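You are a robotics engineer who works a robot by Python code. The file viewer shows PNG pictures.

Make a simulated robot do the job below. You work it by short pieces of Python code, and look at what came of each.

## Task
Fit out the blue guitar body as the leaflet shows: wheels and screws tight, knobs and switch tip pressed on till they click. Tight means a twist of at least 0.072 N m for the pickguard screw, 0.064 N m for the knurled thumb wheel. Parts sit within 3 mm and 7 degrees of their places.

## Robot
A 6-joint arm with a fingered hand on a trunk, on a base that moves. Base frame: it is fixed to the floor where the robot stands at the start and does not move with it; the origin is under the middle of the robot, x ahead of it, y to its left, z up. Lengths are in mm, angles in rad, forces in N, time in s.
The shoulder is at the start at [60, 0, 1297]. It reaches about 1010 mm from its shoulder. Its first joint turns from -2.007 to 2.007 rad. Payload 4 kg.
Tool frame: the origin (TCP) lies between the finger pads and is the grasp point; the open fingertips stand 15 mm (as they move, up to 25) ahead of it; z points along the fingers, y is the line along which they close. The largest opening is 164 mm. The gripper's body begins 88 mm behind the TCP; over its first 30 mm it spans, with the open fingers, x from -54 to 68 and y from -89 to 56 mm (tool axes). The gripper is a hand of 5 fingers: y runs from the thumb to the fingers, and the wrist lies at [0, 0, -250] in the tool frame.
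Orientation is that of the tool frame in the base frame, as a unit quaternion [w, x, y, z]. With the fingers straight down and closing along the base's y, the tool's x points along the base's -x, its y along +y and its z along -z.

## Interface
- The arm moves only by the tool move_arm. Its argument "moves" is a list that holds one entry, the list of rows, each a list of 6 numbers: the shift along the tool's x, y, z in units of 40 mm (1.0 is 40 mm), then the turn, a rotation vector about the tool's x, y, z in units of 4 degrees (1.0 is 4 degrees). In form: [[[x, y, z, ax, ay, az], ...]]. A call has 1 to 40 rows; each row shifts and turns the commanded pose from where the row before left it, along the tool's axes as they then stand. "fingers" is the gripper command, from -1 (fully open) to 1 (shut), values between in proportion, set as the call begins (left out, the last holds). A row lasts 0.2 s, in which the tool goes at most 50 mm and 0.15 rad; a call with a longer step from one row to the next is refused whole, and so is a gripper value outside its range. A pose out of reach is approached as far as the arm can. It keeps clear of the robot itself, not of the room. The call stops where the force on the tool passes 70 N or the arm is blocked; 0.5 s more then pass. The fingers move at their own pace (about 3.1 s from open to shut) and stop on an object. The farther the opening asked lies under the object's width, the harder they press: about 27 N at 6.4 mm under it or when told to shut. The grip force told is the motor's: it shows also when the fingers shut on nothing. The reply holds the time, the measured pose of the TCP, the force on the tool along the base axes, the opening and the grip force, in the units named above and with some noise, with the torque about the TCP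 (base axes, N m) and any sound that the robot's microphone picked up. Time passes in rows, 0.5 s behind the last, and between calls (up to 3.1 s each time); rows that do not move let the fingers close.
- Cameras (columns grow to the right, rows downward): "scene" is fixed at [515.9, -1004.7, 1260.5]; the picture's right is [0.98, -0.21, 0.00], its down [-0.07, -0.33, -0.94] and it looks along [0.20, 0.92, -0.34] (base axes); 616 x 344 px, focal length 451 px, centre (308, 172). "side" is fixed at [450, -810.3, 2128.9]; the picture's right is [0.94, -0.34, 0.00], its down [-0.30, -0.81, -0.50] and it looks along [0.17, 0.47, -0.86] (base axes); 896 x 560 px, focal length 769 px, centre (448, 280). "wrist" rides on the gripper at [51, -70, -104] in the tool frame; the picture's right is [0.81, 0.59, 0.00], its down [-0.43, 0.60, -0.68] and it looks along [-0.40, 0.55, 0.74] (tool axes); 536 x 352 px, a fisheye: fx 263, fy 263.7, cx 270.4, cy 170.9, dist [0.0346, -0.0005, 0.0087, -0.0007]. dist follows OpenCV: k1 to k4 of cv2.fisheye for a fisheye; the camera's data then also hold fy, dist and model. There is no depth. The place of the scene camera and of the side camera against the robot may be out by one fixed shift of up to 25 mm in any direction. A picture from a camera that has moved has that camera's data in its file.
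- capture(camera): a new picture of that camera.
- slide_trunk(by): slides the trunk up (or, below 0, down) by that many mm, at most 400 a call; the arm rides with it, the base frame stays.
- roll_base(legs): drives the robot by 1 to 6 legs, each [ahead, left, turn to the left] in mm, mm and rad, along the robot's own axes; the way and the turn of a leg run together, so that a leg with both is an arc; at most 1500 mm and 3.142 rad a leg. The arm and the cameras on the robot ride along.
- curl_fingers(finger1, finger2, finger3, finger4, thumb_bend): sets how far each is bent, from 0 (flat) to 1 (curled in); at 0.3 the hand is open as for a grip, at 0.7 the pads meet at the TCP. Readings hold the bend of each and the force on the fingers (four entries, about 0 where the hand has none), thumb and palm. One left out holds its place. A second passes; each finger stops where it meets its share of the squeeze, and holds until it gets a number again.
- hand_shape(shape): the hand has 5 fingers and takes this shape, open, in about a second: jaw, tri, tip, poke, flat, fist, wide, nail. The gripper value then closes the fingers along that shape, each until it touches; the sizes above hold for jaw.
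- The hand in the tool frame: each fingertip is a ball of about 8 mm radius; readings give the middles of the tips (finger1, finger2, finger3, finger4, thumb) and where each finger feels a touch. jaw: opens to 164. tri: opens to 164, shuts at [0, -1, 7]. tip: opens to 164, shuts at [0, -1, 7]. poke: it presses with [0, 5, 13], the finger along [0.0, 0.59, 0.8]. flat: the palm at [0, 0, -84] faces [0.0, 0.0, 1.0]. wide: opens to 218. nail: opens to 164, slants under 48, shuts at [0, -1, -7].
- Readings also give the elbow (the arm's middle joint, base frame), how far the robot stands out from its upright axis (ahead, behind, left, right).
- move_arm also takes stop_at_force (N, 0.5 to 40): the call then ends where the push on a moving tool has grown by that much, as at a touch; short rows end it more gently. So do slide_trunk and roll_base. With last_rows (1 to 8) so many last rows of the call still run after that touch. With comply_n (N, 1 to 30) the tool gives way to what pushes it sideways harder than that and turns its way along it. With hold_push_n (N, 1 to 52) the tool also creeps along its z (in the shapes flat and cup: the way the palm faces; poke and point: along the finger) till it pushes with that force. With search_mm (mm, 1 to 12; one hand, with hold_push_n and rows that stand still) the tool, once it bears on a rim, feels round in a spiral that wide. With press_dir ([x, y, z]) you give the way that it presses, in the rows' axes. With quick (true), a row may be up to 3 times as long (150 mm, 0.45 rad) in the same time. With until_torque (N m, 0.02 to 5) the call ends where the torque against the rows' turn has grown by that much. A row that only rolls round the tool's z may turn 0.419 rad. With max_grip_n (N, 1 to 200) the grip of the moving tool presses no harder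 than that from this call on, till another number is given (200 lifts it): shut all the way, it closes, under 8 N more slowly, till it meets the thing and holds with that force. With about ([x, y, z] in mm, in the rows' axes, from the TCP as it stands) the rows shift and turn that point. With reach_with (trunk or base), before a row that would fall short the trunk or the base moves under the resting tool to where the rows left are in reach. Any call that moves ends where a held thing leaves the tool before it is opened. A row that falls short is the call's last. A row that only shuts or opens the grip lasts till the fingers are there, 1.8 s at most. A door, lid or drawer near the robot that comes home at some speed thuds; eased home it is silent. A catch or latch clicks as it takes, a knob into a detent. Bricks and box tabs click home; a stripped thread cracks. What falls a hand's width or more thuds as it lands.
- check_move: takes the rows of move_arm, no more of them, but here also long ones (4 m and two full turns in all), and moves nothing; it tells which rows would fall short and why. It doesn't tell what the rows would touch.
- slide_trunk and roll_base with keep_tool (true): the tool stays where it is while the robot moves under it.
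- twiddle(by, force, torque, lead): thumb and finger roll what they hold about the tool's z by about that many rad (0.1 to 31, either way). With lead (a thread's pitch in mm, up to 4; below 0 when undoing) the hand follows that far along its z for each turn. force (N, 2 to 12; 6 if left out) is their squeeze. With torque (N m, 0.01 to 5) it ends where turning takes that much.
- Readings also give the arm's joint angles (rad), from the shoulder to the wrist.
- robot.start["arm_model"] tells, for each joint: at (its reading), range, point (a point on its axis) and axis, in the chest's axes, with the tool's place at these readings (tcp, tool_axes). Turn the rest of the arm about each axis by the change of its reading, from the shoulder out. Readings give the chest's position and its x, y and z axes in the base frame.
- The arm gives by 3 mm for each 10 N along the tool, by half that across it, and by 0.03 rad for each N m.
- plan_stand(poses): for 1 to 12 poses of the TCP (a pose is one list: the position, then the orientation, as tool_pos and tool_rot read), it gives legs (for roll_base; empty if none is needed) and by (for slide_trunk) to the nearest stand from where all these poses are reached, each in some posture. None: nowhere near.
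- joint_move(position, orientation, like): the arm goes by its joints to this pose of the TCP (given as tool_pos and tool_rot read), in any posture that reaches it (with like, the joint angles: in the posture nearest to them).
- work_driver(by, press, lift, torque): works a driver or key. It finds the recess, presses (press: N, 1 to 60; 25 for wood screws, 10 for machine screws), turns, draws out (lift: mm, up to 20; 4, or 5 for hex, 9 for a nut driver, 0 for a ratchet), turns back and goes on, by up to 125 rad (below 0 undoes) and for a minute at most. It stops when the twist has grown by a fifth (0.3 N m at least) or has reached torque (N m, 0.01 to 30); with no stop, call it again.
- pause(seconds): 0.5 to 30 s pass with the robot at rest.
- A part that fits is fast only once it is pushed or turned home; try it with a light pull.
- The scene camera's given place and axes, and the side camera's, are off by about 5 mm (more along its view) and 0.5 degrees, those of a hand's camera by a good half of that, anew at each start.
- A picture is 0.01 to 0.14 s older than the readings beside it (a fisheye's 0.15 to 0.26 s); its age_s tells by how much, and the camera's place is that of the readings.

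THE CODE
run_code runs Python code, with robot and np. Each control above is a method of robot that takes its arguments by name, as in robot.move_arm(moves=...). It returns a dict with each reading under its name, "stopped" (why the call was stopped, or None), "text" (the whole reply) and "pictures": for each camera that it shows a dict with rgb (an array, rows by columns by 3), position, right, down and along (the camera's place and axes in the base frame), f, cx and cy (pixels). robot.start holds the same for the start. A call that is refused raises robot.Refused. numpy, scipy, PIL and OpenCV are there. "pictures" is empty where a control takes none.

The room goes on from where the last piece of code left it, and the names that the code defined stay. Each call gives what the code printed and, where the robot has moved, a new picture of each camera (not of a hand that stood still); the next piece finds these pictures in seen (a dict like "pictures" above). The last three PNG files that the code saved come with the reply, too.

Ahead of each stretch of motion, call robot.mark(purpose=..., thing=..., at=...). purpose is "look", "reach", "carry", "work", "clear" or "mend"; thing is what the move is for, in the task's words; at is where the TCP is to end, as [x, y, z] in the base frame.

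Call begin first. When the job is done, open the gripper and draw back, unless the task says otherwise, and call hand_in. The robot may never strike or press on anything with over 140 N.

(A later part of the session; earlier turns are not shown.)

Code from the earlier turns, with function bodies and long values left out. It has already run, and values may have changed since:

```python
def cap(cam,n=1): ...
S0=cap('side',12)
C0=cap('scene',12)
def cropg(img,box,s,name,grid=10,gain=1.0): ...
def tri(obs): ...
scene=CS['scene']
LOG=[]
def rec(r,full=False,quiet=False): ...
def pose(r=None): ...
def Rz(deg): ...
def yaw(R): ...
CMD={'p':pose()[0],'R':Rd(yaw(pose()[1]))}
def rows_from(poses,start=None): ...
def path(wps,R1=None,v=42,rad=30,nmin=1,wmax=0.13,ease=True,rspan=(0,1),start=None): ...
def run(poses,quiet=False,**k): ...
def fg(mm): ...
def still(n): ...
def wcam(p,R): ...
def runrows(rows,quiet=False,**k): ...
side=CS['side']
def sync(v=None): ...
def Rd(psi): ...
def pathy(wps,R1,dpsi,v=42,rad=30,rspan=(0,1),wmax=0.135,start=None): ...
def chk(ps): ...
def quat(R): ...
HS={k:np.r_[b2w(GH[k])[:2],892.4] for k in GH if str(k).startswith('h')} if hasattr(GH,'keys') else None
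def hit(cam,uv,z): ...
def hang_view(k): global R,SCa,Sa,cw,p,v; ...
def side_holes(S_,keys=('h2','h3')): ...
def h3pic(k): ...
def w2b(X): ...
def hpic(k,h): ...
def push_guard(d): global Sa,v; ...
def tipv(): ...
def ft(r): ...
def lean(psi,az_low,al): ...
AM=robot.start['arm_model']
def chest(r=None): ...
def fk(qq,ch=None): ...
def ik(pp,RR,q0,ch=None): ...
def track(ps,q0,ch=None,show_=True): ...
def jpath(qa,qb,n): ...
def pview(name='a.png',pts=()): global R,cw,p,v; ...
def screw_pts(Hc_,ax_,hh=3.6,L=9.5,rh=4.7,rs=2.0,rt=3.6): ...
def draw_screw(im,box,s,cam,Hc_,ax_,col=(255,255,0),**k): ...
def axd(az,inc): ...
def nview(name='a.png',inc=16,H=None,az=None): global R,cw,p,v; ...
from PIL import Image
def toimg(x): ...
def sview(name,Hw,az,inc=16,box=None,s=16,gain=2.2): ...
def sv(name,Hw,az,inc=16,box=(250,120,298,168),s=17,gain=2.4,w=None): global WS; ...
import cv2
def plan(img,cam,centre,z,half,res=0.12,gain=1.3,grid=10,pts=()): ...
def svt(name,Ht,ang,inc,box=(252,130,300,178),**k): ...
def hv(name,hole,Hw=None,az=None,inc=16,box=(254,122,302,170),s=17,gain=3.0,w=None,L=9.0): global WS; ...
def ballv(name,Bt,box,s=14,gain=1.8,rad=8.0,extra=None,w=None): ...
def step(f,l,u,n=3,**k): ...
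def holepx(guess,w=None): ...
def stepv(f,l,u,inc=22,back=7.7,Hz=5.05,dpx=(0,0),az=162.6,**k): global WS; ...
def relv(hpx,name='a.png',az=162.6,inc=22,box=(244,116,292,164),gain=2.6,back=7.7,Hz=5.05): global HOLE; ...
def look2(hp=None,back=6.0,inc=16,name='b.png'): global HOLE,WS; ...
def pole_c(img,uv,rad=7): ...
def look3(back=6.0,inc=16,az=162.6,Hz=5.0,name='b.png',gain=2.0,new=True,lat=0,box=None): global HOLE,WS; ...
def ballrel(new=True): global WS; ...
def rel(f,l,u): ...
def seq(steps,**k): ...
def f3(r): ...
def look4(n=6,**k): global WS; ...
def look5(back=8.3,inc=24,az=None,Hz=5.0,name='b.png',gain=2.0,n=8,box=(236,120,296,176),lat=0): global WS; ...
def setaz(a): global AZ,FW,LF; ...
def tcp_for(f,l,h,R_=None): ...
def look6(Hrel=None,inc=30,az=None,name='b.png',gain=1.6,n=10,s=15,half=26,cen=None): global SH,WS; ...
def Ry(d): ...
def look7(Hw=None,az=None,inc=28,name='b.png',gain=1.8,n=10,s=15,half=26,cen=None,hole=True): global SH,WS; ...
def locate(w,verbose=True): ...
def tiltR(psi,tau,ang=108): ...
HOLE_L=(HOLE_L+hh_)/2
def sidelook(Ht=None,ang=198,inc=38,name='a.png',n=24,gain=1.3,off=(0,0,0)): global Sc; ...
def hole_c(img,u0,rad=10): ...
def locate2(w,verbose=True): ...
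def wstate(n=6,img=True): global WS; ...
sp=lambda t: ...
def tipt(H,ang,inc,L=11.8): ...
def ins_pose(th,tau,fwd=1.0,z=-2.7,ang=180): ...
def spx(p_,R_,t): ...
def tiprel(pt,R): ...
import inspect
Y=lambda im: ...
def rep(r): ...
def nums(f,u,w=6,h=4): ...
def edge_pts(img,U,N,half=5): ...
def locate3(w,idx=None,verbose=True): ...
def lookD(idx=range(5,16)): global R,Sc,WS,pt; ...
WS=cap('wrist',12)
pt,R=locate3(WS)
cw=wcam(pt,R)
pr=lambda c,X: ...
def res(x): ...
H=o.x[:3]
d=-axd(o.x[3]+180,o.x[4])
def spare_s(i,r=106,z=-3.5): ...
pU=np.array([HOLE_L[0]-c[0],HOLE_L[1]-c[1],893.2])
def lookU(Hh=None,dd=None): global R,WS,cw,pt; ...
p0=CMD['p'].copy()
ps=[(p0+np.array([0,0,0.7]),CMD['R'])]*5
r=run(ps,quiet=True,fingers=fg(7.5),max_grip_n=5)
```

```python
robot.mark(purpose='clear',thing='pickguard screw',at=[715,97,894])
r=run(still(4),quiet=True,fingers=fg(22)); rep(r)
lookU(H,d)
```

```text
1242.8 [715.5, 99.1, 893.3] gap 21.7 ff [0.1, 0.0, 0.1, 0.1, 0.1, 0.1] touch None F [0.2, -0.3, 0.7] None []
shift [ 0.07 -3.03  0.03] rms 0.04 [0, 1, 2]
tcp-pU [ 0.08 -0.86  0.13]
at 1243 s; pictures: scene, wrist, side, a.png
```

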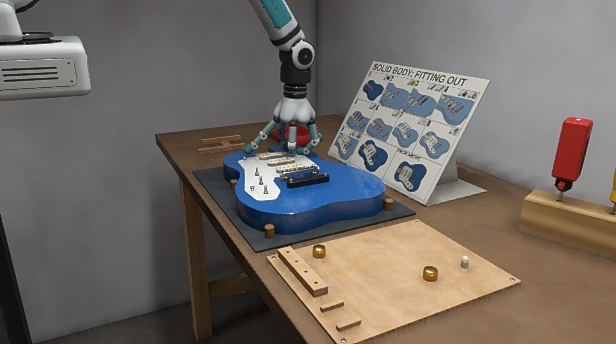

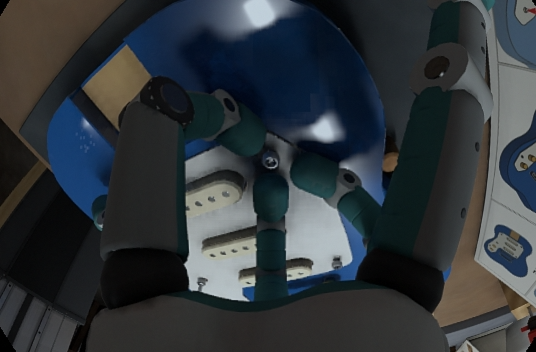

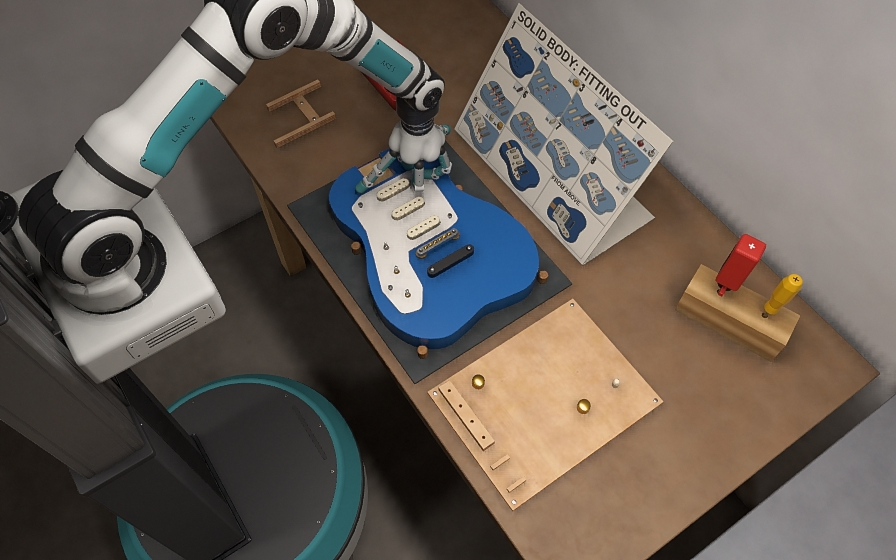

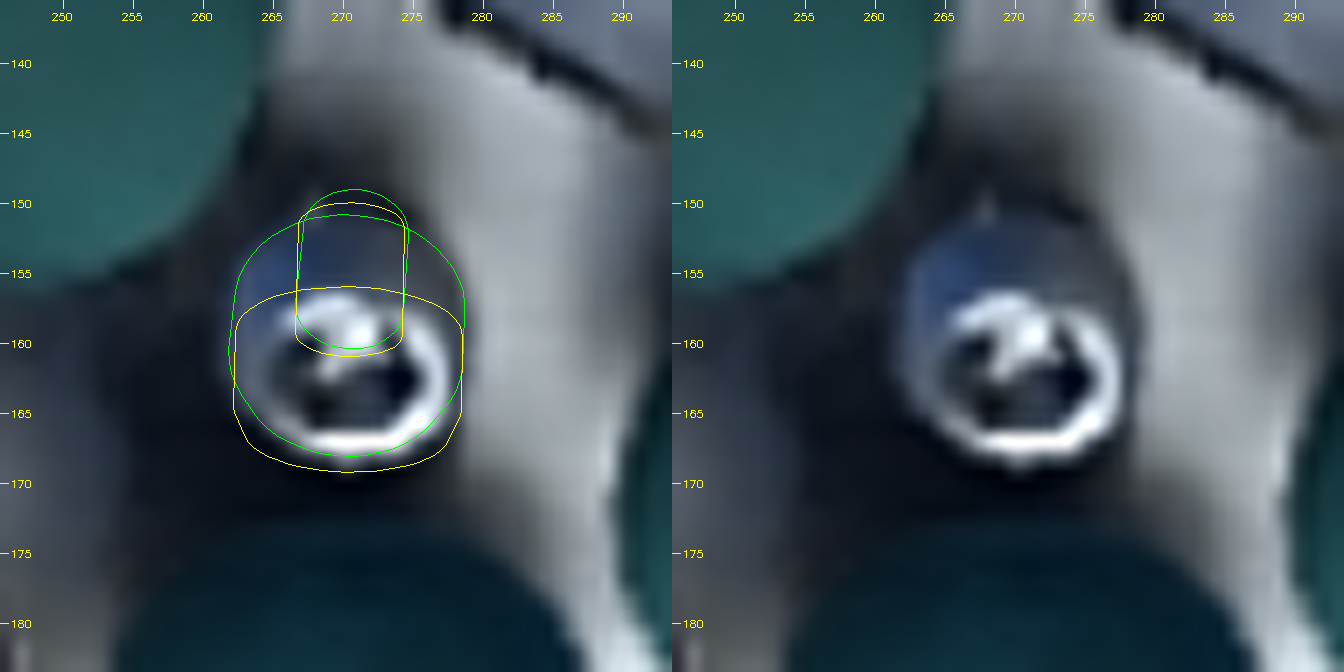

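```python
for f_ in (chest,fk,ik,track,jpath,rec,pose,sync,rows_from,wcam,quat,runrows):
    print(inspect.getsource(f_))
last=None
for l in LOG:
    b=l.get('robot x, y, heading')
    if b!=last: print(l['t'],b,l['tool_pos'],l.get('chest position')); last=b
```

```text
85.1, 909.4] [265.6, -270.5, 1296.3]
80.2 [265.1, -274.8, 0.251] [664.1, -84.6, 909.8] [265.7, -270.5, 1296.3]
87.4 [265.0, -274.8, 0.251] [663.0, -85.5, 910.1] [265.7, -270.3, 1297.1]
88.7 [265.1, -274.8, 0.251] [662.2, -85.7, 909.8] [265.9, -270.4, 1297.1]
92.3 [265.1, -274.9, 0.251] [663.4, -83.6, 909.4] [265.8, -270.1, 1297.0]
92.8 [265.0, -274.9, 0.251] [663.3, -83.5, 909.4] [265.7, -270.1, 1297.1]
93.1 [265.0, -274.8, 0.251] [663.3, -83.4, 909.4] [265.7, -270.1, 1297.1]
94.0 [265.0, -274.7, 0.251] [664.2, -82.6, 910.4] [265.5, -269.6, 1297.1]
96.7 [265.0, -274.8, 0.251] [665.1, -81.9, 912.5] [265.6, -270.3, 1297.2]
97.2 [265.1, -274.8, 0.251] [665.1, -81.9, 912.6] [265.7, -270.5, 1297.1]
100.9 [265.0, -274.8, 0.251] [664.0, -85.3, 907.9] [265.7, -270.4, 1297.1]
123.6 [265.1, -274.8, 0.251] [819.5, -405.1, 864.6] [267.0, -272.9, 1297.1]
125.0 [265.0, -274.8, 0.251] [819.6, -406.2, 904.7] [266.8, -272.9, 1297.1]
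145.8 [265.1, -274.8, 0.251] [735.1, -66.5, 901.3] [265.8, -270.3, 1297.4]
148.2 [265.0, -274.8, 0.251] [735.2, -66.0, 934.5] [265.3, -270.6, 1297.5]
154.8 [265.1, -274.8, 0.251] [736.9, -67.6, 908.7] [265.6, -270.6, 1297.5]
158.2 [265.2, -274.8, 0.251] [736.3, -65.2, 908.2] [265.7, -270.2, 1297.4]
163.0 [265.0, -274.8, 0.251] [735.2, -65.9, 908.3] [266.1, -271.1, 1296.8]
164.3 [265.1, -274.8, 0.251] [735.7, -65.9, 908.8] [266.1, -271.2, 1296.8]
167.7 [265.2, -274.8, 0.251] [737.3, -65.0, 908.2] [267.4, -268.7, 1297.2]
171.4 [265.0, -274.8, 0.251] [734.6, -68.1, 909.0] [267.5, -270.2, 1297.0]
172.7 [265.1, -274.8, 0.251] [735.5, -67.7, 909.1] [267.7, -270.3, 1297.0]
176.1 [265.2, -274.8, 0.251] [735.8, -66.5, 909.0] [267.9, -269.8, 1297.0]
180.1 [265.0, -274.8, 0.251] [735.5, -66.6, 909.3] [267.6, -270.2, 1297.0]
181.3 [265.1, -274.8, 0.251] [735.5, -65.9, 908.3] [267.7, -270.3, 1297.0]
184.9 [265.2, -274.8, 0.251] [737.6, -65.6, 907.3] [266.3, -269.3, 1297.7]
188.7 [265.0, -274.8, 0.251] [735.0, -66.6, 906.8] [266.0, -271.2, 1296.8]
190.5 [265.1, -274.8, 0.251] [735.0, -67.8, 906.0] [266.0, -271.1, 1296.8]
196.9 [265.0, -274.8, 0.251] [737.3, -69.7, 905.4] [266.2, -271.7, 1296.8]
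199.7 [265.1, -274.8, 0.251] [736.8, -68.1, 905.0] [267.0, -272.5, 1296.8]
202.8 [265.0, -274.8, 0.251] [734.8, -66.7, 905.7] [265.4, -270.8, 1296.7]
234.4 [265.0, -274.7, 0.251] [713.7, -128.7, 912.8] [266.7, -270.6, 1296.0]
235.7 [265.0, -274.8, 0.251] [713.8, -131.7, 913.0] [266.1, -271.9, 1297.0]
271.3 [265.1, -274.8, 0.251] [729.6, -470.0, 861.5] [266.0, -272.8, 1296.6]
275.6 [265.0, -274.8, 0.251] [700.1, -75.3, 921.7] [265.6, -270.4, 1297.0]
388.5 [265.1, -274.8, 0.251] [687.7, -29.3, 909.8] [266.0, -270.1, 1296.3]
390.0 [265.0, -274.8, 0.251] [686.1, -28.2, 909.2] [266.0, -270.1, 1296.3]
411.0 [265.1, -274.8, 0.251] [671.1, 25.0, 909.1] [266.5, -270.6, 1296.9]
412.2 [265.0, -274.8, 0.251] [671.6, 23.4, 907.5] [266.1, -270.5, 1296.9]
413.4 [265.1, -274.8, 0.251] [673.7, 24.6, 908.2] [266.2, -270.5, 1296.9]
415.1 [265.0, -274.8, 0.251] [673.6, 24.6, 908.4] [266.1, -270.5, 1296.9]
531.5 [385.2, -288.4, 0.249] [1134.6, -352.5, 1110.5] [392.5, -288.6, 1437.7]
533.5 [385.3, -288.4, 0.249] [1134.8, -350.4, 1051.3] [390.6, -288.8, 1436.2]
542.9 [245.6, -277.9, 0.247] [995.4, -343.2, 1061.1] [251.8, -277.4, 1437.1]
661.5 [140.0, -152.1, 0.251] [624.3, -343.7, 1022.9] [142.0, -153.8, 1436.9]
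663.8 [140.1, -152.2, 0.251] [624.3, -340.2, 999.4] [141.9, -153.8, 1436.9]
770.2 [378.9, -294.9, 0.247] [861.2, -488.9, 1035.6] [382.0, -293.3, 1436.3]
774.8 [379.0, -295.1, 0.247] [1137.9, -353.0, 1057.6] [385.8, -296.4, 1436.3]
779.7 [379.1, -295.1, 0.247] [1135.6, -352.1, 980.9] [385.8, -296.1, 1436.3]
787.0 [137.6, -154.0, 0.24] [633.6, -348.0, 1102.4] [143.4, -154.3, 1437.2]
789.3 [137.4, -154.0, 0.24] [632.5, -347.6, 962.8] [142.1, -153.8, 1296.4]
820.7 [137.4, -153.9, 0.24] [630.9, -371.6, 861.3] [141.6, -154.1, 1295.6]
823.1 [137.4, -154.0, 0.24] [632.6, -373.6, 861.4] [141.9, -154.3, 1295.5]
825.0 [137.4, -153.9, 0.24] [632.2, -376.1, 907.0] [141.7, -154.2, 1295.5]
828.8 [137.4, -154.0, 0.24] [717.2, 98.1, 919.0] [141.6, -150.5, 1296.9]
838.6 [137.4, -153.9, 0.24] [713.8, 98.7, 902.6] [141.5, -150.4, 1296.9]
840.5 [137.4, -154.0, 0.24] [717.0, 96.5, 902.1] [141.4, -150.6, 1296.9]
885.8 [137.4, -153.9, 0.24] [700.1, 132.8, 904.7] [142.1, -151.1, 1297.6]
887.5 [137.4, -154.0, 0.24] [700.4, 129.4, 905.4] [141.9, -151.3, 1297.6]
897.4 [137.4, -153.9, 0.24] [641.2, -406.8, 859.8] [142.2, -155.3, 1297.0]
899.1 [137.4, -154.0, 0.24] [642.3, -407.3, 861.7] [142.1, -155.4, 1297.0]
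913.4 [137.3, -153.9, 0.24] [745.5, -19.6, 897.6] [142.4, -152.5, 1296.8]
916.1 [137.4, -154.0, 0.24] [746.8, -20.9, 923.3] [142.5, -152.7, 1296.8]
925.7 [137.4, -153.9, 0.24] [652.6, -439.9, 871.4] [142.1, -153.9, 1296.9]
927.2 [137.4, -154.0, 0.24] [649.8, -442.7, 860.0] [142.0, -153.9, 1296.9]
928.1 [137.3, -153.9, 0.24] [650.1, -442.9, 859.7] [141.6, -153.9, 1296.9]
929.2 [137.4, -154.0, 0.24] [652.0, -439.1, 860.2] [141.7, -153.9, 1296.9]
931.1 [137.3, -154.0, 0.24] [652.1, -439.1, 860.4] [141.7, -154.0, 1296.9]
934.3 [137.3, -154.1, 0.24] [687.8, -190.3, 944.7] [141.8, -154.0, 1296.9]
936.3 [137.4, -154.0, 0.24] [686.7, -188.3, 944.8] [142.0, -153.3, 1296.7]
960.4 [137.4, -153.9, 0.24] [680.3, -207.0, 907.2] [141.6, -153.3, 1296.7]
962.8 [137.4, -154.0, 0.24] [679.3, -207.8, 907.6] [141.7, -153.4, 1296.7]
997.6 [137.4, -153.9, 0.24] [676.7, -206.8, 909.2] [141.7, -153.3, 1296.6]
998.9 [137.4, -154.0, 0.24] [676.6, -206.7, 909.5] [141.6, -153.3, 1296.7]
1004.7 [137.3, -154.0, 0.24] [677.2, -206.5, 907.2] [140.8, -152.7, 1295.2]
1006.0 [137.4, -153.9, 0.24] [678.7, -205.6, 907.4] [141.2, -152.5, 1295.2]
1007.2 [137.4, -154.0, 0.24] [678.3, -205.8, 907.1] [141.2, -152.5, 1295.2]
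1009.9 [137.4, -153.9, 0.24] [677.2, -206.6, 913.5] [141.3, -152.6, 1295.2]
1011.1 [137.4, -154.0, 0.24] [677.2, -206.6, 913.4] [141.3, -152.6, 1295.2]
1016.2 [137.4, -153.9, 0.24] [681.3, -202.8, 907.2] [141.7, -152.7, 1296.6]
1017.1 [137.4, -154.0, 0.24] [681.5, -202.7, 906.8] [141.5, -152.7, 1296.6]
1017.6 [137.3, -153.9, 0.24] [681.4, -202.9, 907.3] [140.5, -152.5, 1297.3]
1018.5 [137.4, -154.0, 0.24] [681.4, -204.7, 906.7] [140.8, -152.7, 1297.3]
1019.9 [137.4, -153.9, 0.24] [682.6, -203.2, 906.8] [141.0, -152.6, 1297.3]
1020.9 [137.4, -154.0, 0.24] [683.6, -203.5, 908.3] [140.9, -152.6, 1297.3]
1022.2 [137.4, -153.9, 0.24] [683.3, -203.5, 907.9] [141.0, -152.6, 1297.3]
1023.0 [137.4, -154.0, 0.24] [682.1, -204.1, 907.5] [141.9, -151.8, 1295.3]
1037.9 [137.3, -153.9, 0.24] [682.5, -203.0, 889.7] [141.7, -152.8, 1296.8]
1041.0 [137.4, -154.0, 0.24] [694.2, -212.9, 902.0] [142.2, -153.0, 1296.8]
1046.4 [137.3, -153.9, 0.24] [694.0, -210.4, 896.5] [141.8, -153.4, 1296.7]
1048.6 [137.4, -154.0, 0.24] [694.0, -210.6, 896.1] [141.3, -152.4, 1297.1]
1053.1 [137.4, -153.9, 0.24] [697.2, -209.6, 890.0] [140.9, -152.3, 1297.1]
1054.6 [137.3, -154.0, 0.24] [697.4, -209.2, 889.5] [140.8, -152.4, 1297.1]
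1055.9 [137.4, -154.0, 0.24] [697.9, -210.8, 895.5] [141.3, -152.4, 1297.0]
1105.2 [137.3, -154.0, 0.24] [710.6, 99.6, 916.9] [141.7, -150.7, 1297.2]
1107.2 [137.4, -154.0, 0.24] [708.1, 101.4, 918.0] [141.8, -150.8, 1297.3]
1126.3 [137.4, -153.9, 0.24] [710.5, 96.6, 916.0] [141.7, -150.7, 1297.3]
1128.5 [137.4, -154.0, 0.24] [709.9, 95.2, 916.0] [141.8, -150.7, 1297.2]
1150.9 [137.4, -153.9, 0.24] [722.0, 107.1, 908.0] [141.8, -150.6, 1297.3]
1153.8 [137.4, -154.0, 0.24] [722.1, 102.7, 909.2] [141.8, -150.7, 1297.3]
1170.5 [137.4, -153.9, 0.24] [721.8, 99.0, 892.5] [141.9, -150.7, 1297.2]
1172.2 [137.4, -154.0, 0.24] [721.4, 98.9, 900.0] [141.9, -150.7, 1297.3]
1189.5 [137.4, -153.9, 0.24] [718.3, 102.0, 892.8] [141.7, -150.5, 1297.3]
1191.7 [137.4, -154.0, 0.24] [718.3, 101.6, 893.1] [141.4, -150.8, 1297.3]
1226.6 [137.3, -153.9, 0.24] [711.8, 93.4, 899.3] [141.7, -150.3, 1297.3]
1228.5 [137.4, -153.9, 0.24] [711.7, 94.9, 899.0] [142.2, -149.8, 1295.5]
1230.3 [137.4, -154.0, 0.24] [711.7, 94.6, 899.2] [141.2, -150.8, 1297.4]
at 1243 s; pictures: none, as the robot has not moved
```

```python
cp0,cR0=chest(); print(HS)
def stand(bx,by,tr,hd=0.24):
    Rh=Rz(np.degrees(hd)); return np.array([bx,by,1297+tr])+Rh@np.array([4.5,0,0]),Rh
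RNG=np.array(AM['range'])
hs=[np.array(h)[:2] for h in (HS.values() if isinstance(HS,dict) else HS)]
jobs=[('drv lo',(1135.5,-352,977),36.5),('drv hi',(1135.5,-352,1110),36.5)]+[(f'h{i+1}',(h[0],h[1],1035),-55) for i,h in enumerate(hs)]+\
 [('tip',(904.6,-428.7,862),0),('kF',(832.9,-449.5,860),0),('kN',(679.5,-345,860),0),('sw',(607.3,-46.1,920),0),('p1',(609.6,-102.7,908),0),('p2',(613.2,-155.9,908),0)]
for bx,by,tr in [(365,-440,0),(365,-440,-80),(355,-480,0),(355,-480,-80),(350,-420,-80)]:
    ch=stand(bx,by,tr); print('stand',bx,by,tr,'n',round(0.969*bx+0.249*by))
    for nm,P_,psi in jobs:
        q0=np.array([0,0.8,0,1.6,0,0.7,-1.0]); qq,e=ik(np.array(P_,float),Rd(psi),q0,ch)
        print('   ',nm,np.round(qq[[0,1,3,4,5,6]],2),round(e,1))
```

```text
{'h1': array([589.96,  60.56, 892.4 ]), 'h2': array([715.76,  96.96, 892.4 ]), 'h3': array([743.25, -23.03, 892.4 ]), 'h4': array([ 587.54, -133.78,  892.4 ])}
stand 365 -440 0 n 244
    drv lo [ 0.14  1.19  0.9  -0.    1.05 -2.11] 0.0
    drv hi [ 0.14  1.    0.9  -0.    1.24 -2.11] 0.0
    h1 [-1.01  0.58  1.88  0.    0.69  0.63] 0.0
    h2 [-0.82  0.76  1.55  0.    0.84  0.45] 0.0
    h3 [-0.66  0.58  1.88  0.    0.69  0.29] 0.0
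    h4 [-0.83  0.24  2.45  0.    0.45  0.45] 0.0
    tip [ 0.25  0.92  1.87 -0.    0.34 -1.58] 0.0
    kF [ 0.3   0.86  2.09 -0.    0.19 -1.63] 0.0
    kN [-0.07  0.8   2.48 -0.   -0.13 -1.26] 0.0
    sw [-0.89  0.7   2.13  0.    0.32 -0.45] 0.0
    p1 [-0.81  0.68  2.26  0.    0.2  -0.52] 0.0
    p2 [-0.72  0.65  2.38  0.01  0.11 -0.61] 0.0
stand 365 -440 -80 n 244
    drv lo [ 0.14  1.06  0.92 -0.    1.15 -2.11] 0.0
    drv hi [ 0.14  0.94  0.81 -0.    1.39 -2.11] 0.0
    h1 [-1.01  0.43  1.86  0.    0.85  0.63] 0.0
    h2 [-0.82  0.63  1.53  0.    0.98  0.45] 0.0
    h3 [-0.66  0.43  1.86  0.    0.85  0.29] 0.0
    h4 [-0.83  0.01  2.43  0.    0.7   0.45] 0.0
    tip [ 0.25  0.72  1.96 -0.    0.46 -1.58] 0.0
    kF [ 0.3   0.63  2.18 -0.    0.33 -1.63] 0.0
    kN [-0.07  0.49  2.59  0.    0.07 -1.27] 0.0
    sw [-0.89  0.49  2.18  0.    0.48 -0.45] 0.0
    p1 [-0.81  0.44  2.32  0.    0.38 -0.52] 0.0
    p2 [-0.72  0.38  2.45  0.    0.31 -0.61] 0.0
stand 355 -480 0 n 224
    drv lo [ 0.08  1.26  0.77  0.    1.12 -2.05] 0.0
    drv hi [ 0.08  1.07  0.78  0.    1.3  -2.05] 0.0
    h1 [-1.01  0.66  1.72  0.    0.76  0.64] 0.0
    h2 [-0.84  0.86  1.37  0.    0.92  0.47] 0.0
    h3 [-0.69  0.65  1.74  0.    0.75  0.32] 0.0
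    h4 [-0.85  0.31  2.33  0.    0.5   0.48] 0.0
    tip [ 0.17  0.94  1.84 -0.    0.37 -1.5 ] 0.0
    kF [ 0.2   0.86  2.07 -0.    0.21 -1.53] 0.0
    kN [-0.19  0.8   2.42 -0.   -0.07 -1.14] 0.0
    sw [-0.9   0.75  2.    0.    0.39 -0.43] 0.0
    p1 [-0.84  0.72  2.14  0.    0.28 -0.49] 0.0
    p2 [-0.76  0.68  2.27  0.    0.19 -0.57] 0.0
stand 355 -480 -80 n 224
    drv lo [ 0.08  1.13  0.8   0.    1.21 -2.05] 0.0
    drv hi [ 0.08  1.03  0.66  0.    1.46 -2.05] 0.0
    h1 [-1.01  0.53  1.71  0.    0.91  0.64] 0.0
    h2 [-0.84  0.74  1.35  0.    1.05  0.47] 0.0
    h3 [-0.69  0.52  1.72  0.    0.9   0.32] 0.0
    h4 [-0.85  0.11  2.31  0.    0.72  0.48] 0.0
    tip [ 0.17  0.74  1.92 -0.    0.48 -1.5 ] 0.0
    kF [ 0.2   0.64  2.15 -0.    0.35 -1.53] 0.0
    kN [-0.19  0.51  2.52  0.    0.11 -1.15] 0.0
    sw [-0.9   0.56  2.05  0.    0.54 -0.43] 0.0
    p1 [-0.84  0.5   2.2   0.    0.44 -0.49] 0.0
    p2 [-0.76  0.44  2.34  0.    0.37 -0.57] 0.0
stand 350 -420 -80 n 235
    drv lo [ 0.17  1.12  0.82 -0.    1.2  -2.14] 0.0
    drv hi [ 0.17  1.01  0.68 -0.    1.45 -2.14] 0.0
    h1 [-0.96  0.4   1.91  0.    0.83  0.59] 0.0
    h2 [-0.79  0.61  1.57  0.    0.96  0.41] 0.0
    h3 [-0.62  0.42  1.88  0.    0.84  0.24] 0.0
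    h4 [-0.75 -0.01  2.46  0.    0.69  0.38] 0.0
    tip [ 0.29  0.75  1.9  -0.    0.49 -1.62] 0.0
    kF [ 0.35  0.65  2.13 -0.    0.36 -1.68] 0.0
    kN [ 0.02  0.49  2.56  0.    0.08 -1.35] 0.0
    sw [-0.83  0.47  2.21  0.    0.46 -0.5 ] 0.0
    p1 [-0.75  0.43  2.35  0.    0.36 -0.58] 0.0
    p2 [-0.65  0.37  2.47  0.    0.3  -0.68] 0.0
at 1243 s; pictures: none, as the robot has not moved
```

```python
ns=lambda X:(round(0.969*X[0]+0.249*X[1]),round(0.249*X[0]-0.969*X[1]))
for u in [(265,187),(400,372),(535,558),(878,373),(605,558),(190,90)]:
    X=hit(side,np.array(u,float),840); print(u,np.round(X),ns(X))
for u in [(295,272),(285,272)]:
    X=hit(side,np.array(u,float),0); print('floor',u,np.round(X),ns(X))
print('stand',ns((365,-440)),'old',ns((380,-294)))
Sd=cap('side',8); Image.fromarray(np.clip(Sd['f32'][300:560,300:896]*1.8,0,255).astype(np.uint8)).resize((1192,520)).save('a.png')
Sc=cap('scene',20); cropg(Sc['f32'],(500,100,616,260),6,'b.png',grid=10,gain=1.2)
print(pr(scene,np.array([1137.9,-351.5,909.5])),pr(scene,np.array([1137.9,-351.5,1066])))
```

```text
(265, 187) [425. 213. 840.] (465, -100)
(400, 372) [ 557. -273.  840.] (472, 403)
(535, 558) [ 657. -648.  840.] (476, 792)
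(878, 373) [1360. -569.  840.] (1177, 890)
(605, 558) [ 762. -687.  840.] (567, 855)
(190, 90) [331. 533. 840.] (453, -434)
floor (295, 272) [422. 526.   0.] (540, -404)
floor (285, 272) [392. 537.   0.] (514, -423)
stand (244, 517) old (295, 380)
[558.81 200.88] [575.87 118.72]
at 1243 s; pictures: a.png, b.png
```

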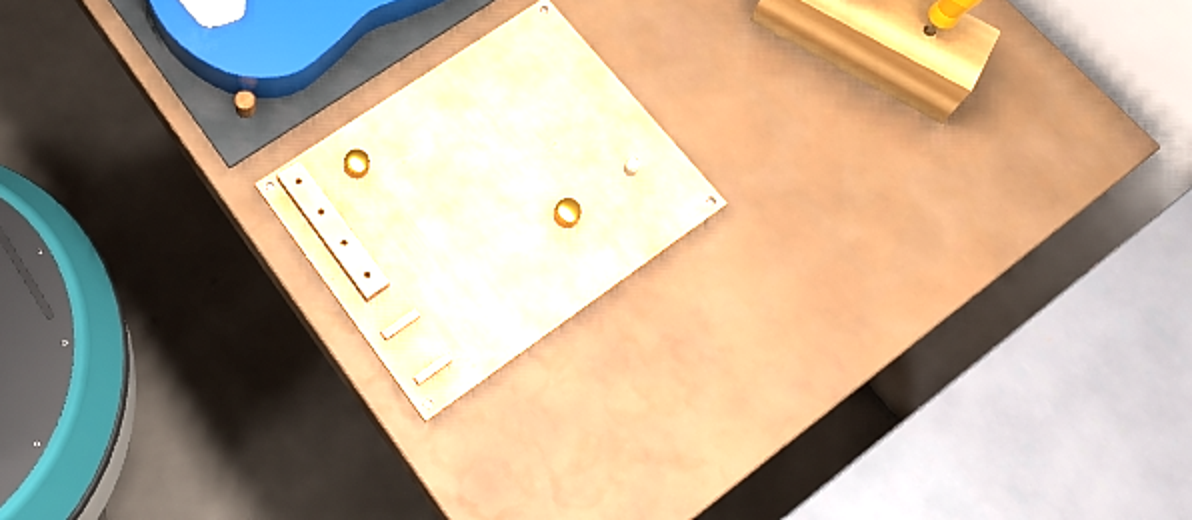

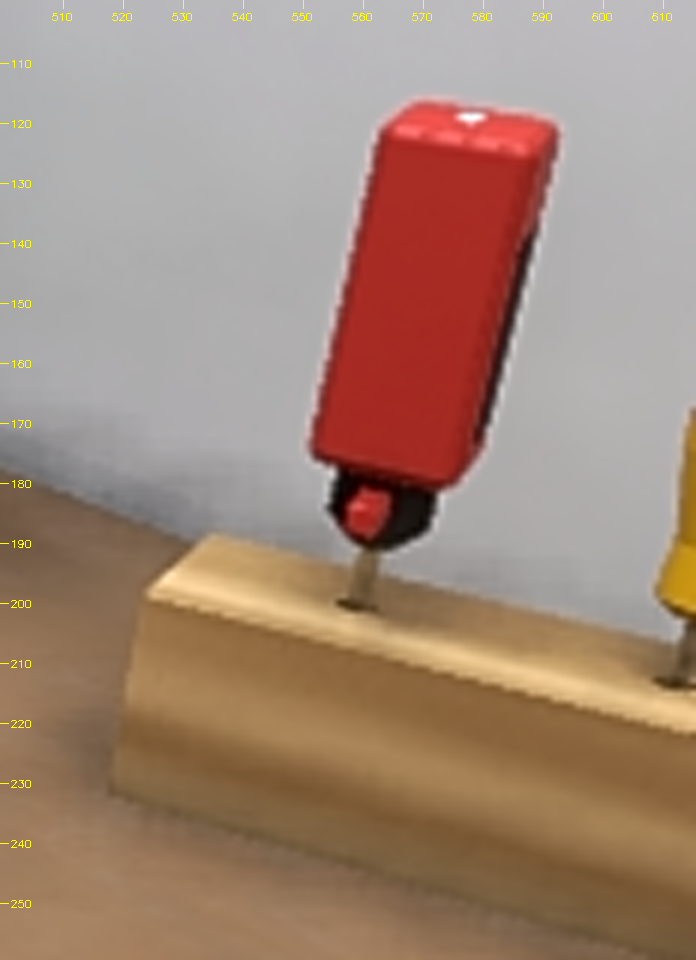

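```python
Sd=cap('side',20); Sc=cap('scene',20)
g0=lambda q:np.asarray(q['f32'] if 'f32' in q else q['rgb'],np.float32)
print(g0(S0).shape,g0(C0).shape)
box=(708,226,776,304)
Image.fromarray(np.hstack([cropg(g0(S0),box,10,None,grid=10),cropg(Sd['f32'],box,10,None,grid=10)])).save('a.png')
box=(545,108,600,208)
Image.fromarray(np.hstack([cropg(g0(C0),box,9,None,grid=10),cropg(Sc['f32'],box,9,None,grid=10)])).save('b.png')
def white_c(img,u,w=4):
    x,y=int(u[0]),int(u[1]); G=img[y-w:y+w+1,x-w:x+w+1,1]; ys,xs=np.mgrid[y-w:y+w+1,x-w:x+w+1]; m=np.clip(G-np.median(G)-15,0,None)*(np.hypot(xs-u[0],(ys-u[1]))<=w)
    return np.array([(m*xs).sum(),(m*ys).sum()])/m.sum()
```

```text
(560, 896, 3) (344, 616, 3)
at 1243 s; pictures: a.png, b.png
```

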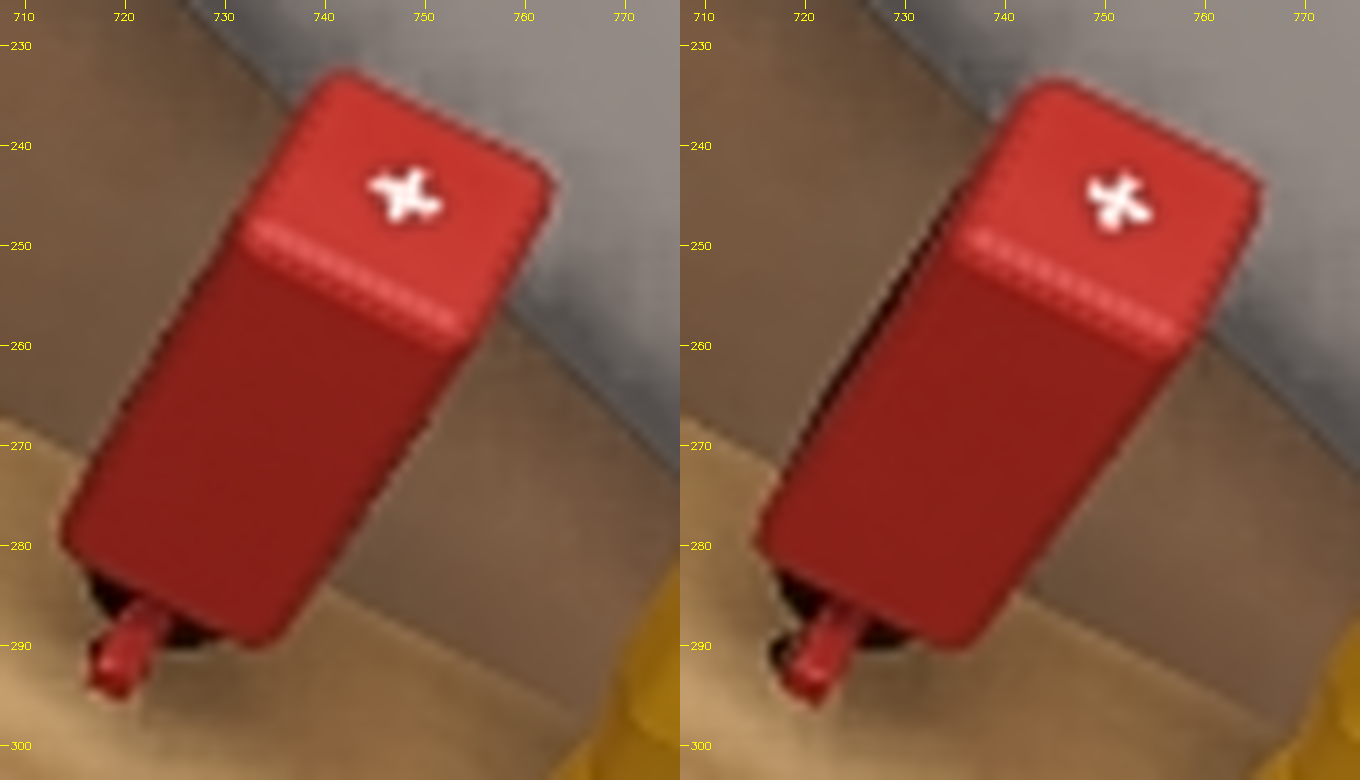

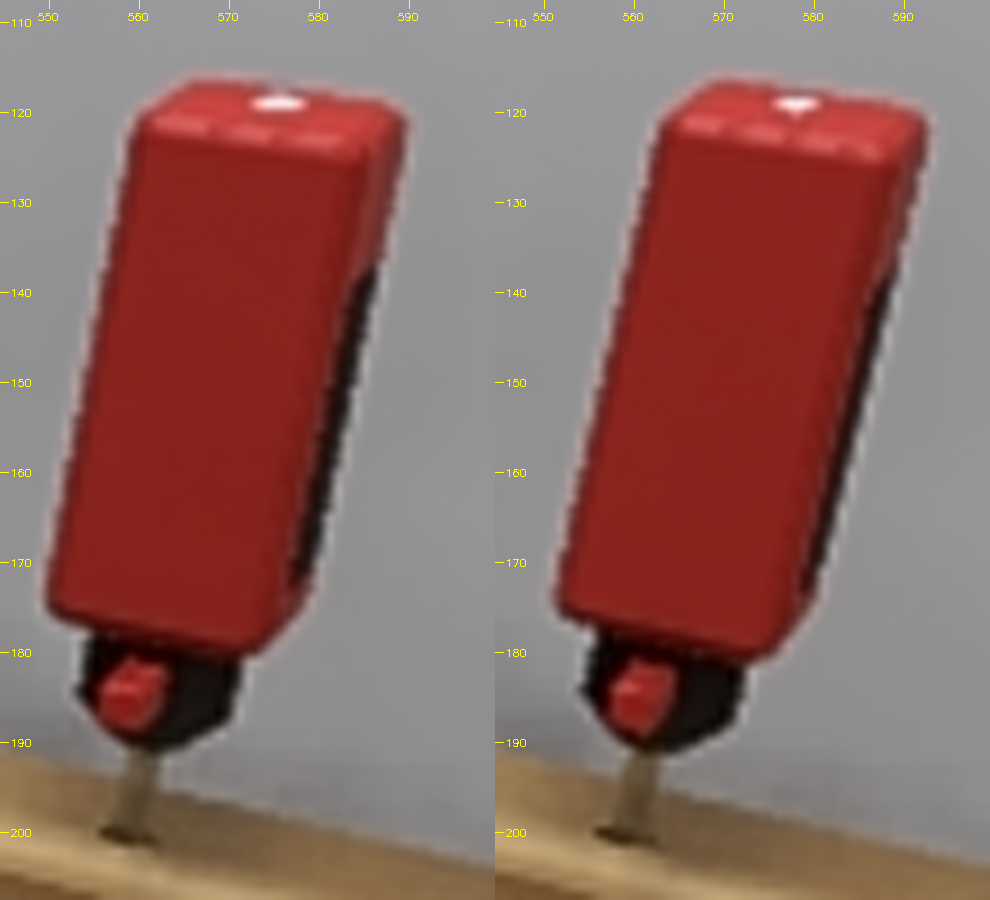

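```python
T0=tri([(side,white_c(g0(S0),(748,245))),(scene,white_c(g0(C0),(575.5,119)))]); T1=tri([(side,white_c(Sd['f32'],(751.5,245.5))),(scene,white_c(Sc['f32'],(578,119)))])
print(T0,T1,T1-T0)
robot.mark(purpose='reach',thing='red electric driver',at=[1136,-352,978])
p0=CMD['p'].copy()
P1=np.array([860,-85,1135.])
ps=pathy([p0+[0,0,75],[790,30,1070],P1],Rd(38),196,v=30,rad=50,rspan=(0.17,1),wmax=0.14)
print(len(ps)); 
for a,b in ps[:10]: print(np.round(a),round(yaw(b),1))
chk(ps)
```

```text
[1135.84 -352.25 1067.59] [1138.96 -355.24 1068.51] [ 3.12 -3.    0.92]
30
[715.  97. 900.] -158.0
[715.  97. 910.] -158.0
[715.  97. 922.] -158.0
[715.  97. 935.] -158.0
[716.  96. 948.] -158.0
[718.  94. 961.] -151.0
[722.  91. 973.] -143.1
[727.  86. 984.] -135.2
[733.  81. 994.] -127.3
[ 739.   75. 1004.] -119.5
every row is in reach
fingertips at the last pose, as now bent (base frame): [[795.0, -182.0, 1142.0], [843.0, -78.0, 1139.0], [860.0, -65.0, 1139.0], [971.0, -43.0, 1141.0], [873.0, -98.0, 1139.0]]
at 1243 s; pictures: scene, wrist, side
```

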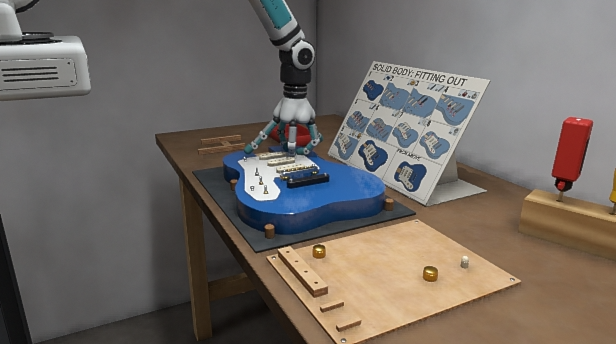

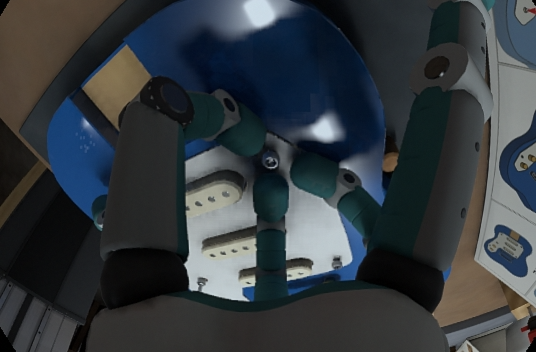

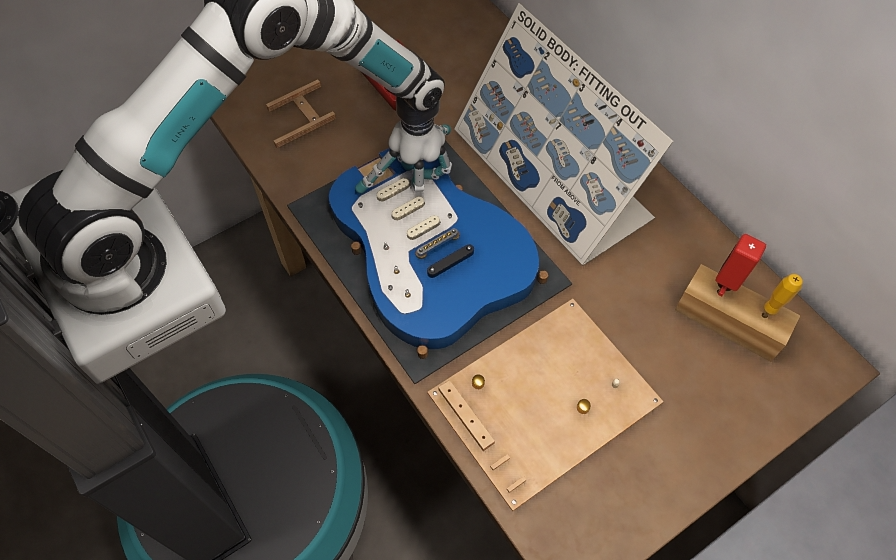

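```python
r=run(ps,quiet=True); rep(r)
if not r['stopped']:
    r=rec(robot.hand_shape(shape='jaw'),quiet=True); rep(r)
    b=r['robot x, y, heading']; dxy=Rz(-np.degrees(b[2]))@np.array([362-b[0],-432-b[1],0]); print(dxy)
    r=rec(robot.roll_base(legs=[[float(dxy[0]),float(dxy[1]),0.0]]),quiet=True); rep(r); print(r['robot x, y, heading'],r['joint angles'])
    sync(); print(yaw(CMD['R']))
```

```text
1249.3 [860.4, -84.2, 1130.9] gap 21.7 ff [0.0, 0.0, 0.0, 0.0, 0.0, 0.0] touch None F [-0.1, -0.8, -0.3] None []
1250.2 [860.4, -84.1, 1130.8] gap 156.7 ff [0.0, 0.1, 0.1, 0.0, 0.0, 0.0] touch None F [0.4, 0.3, -0.1] None []
[ 152.08 -323.42    0.  ]
1252.9 [1091.0, -344.7, 1132.1] gap 163.9 ff [0.1, 0.1, 0.0, 0.1, 0.0, 0.0] touch None F [-0.9, 0.4, -0.8] None []
[371.9, -423.1, 0.259] [0.166, 0.792, 0.0, 1.21, 0.003, 1.136, -2.164]
39.153540027820796
at 1253 s; pictures: scene, wrist, side
```

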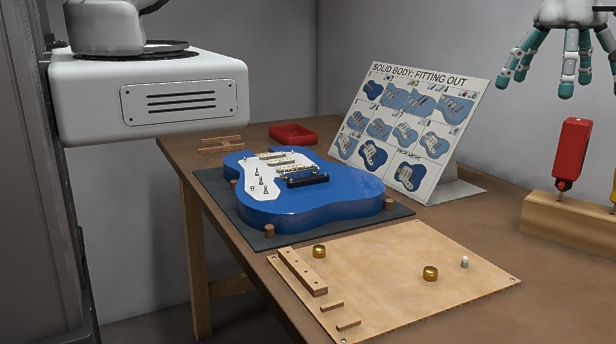

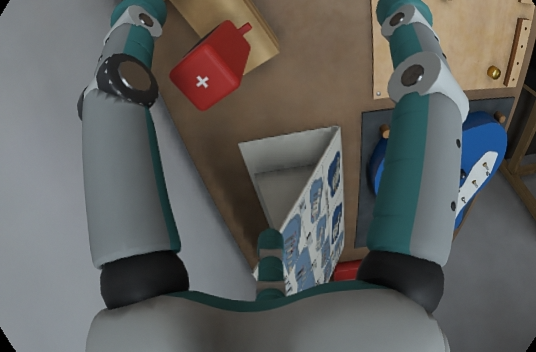

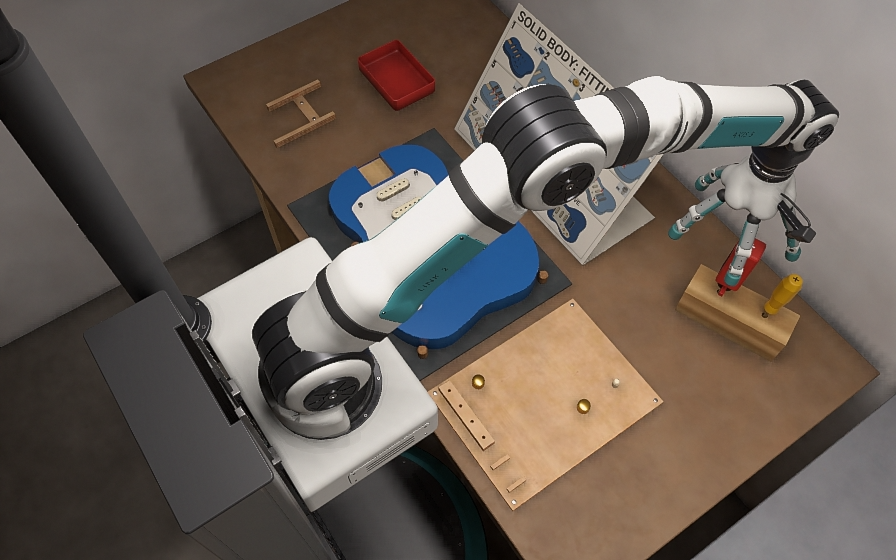

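```python
WS=cap('wrist',8); p,R=pose(); cw=wcam(p,R)
uc=white_c(WS['f32'],(203,82),w=8); print(uc,hit(cw,uc,1066.5),hit(cw,uc,1068))
cs=[(196,46),(171,73),(204,110),(241,82)]
box=(160,10,270,120); im=cropg(WS['f32'],box,8,None,grid=10)
for ang,col in ((36.5,(255,255,0)),(40,(0,255,0))):
    c=hit(cw,uc,1066.5); Q=np.array([c+Rz(ang)@np.array([a*21,b*21,-3]) for a,b in ((1,1),(1,-1),(-1,-1),(-1,1))])
    cv2.polylines(im,[np.round((cw.proj(Q)[:,:2]+.5-np.array(box[:2]))*8).astype(np.int32)],True,col,1)
Image.fromarray(im).save('a.png')
ch=chest()
for nm,P_,psi in jobs[:6]:
    qq,e=ik(np.array(P_,float),Rd(psi),np.array([0,0.8,0,1.6,0,0.7,-1.0]),ch); print(nm,np.round(qq[[0,1,3,4,5,6]],2),round(e,1))
```

```text
[201.96  81.2 ] [1140.63 -356.48 1066.5 ] [1140.24 -357.14 1068.  ]
drv lo [ 0.18  1.16  0.95  0.    1.03 -2.13] 0.0
drv hi [ 0.18  0.97  0.95  0.    1.22 -2.13] 0.0
h1 [-0.99  0.54  1.94 -0.    0.66  0.63] 0.0
h2 [-0.8   0.71  1.63 -0.    0.8   0.45] 0.0
h3 [-0.63  0.54  1.94 -0.    0.66  0.28] 0.0
h4 [-0.79  0.2   2.51 -0.    0.43  0.44] 0.0
at 1253 s; pictures: a.png
```

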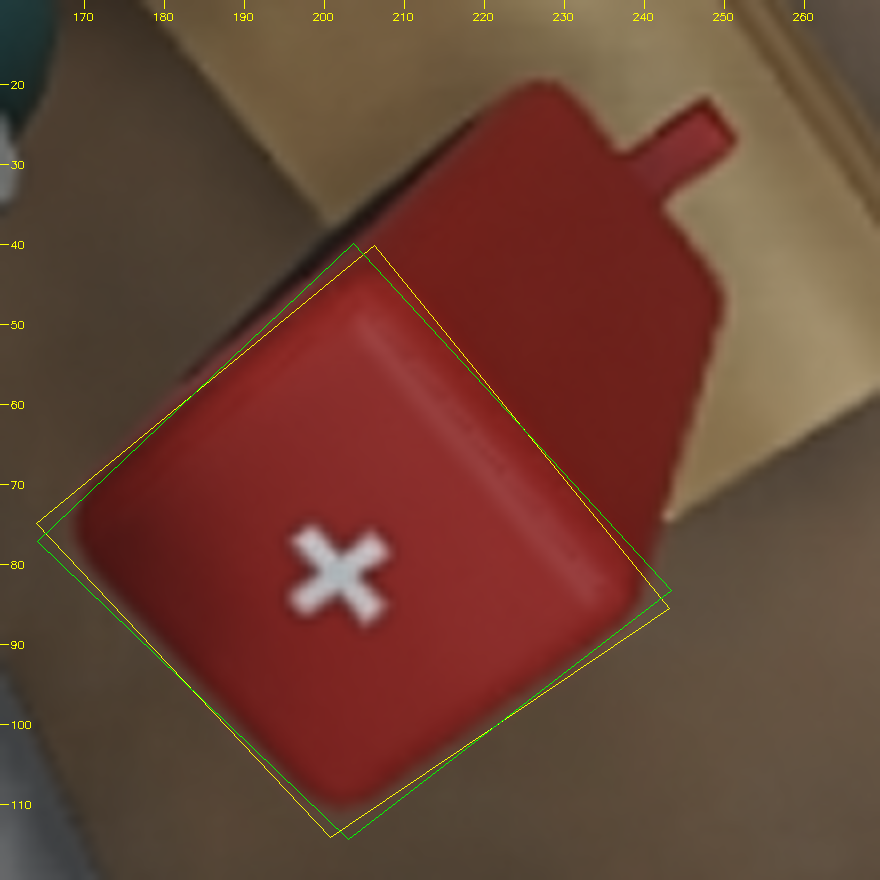

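```python
RDv=Rd(38.5)
a=path([[1139.6,-356,1128],[1139.6,-356,1092]],RDv,v=9,rad=25,ease=False)
b=path([[1139.4,-355.6,1045],[1137.8,-353.8,990]],RDv,v=16,start=(a[-1][0],RDv),ease=True)
print(len(a),len(b),[np.round(x[0][2]) for x in a+b])
r=run(a+b,quiet=True,fingers=fg(61)); rep(r)
if not r['stopped'] and max(r['finger forces'])<2:
    ps=path([[1137.5,-353.5,976]],RDv,v=3,ease=False)
    r=run(ps,quiet=True,stop_at_force=2.5); rep(r)
```

```text
9 9 [np.float64(1131.0), np.float64(1131.0), np.float64(1130.0), np.float64(1128.0), np.float64(1125.0), np.float64(1118.0), np.float64(1110.0), np.float64(1101.0), np.float64(1092.0), np.float64(1088.0), np.float64(1077.0), np.float64(1062.0), np.float64(1047.0), np.float64(1032.0), np.float64(1017.0), np.float64(1002.0), np.float64(993.0), np.float64(990.0)]
1256.8 [1136.8, -354.7, 990.0] gap 58.2 ff [0.1, 0.0, 0.0, 0.1, 0.1, 0.0] touch None F [1.3, 0.3, 0.3] None []
1258.0 [1137.1, -353.1, 985.6] gap 61.1 ff [0.1, 0.0, 0.0, 0.0, 1.3, 0.1] touch [None, None, None, None, [-2.6, -73.7, -39.2]] F [-0.3, -0.1, 0.8] stopped in row 4: the force on the tool changed by as much as was asked; the commanded pose now lies on the row's line, as far along as the tool got []
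at 1258 s; pictures: scene, wrist, side
```

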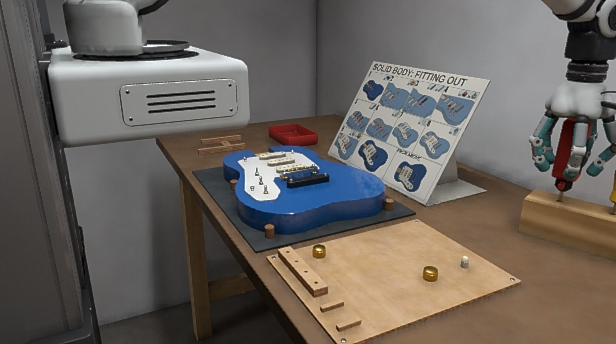

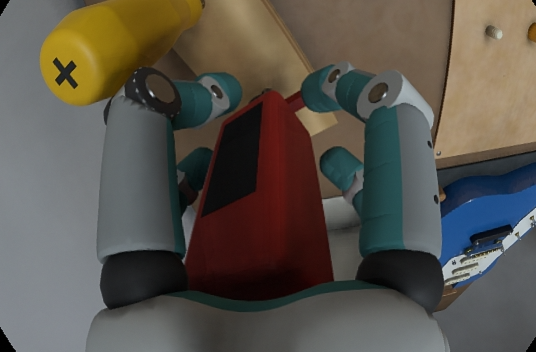

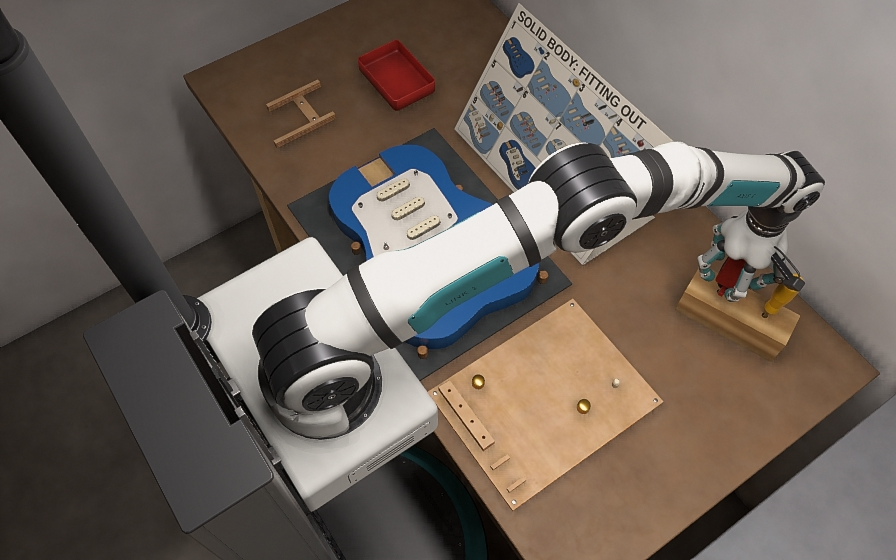

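```python
CMD['p']=np.array([1137.3,-353.5,985.6])
ps=still(2)+path([[1137.0,-353.2,976]],RDv,v=3,ease=False)
r=run(ps,quiet=True,stop_at_force=3.5,fingers=fg(51)); rep(r)
```

```text
1260.3 [1137.2, -352.9, 978.3] gap 51.2 ff [0.0, 0.0, 0.4, 0.0, 0.0, 1.6] touch [None, None, [-19.7, 20.5, 6.9], None, None] F [-0.1, 0.2, 1.4] stopped in row 6: the force on the tool changed by as much as was asked; the commanded pose now lies on the row's line, as far along as the tool got []
at 1260 s; pictures: scene, wrist, side
```

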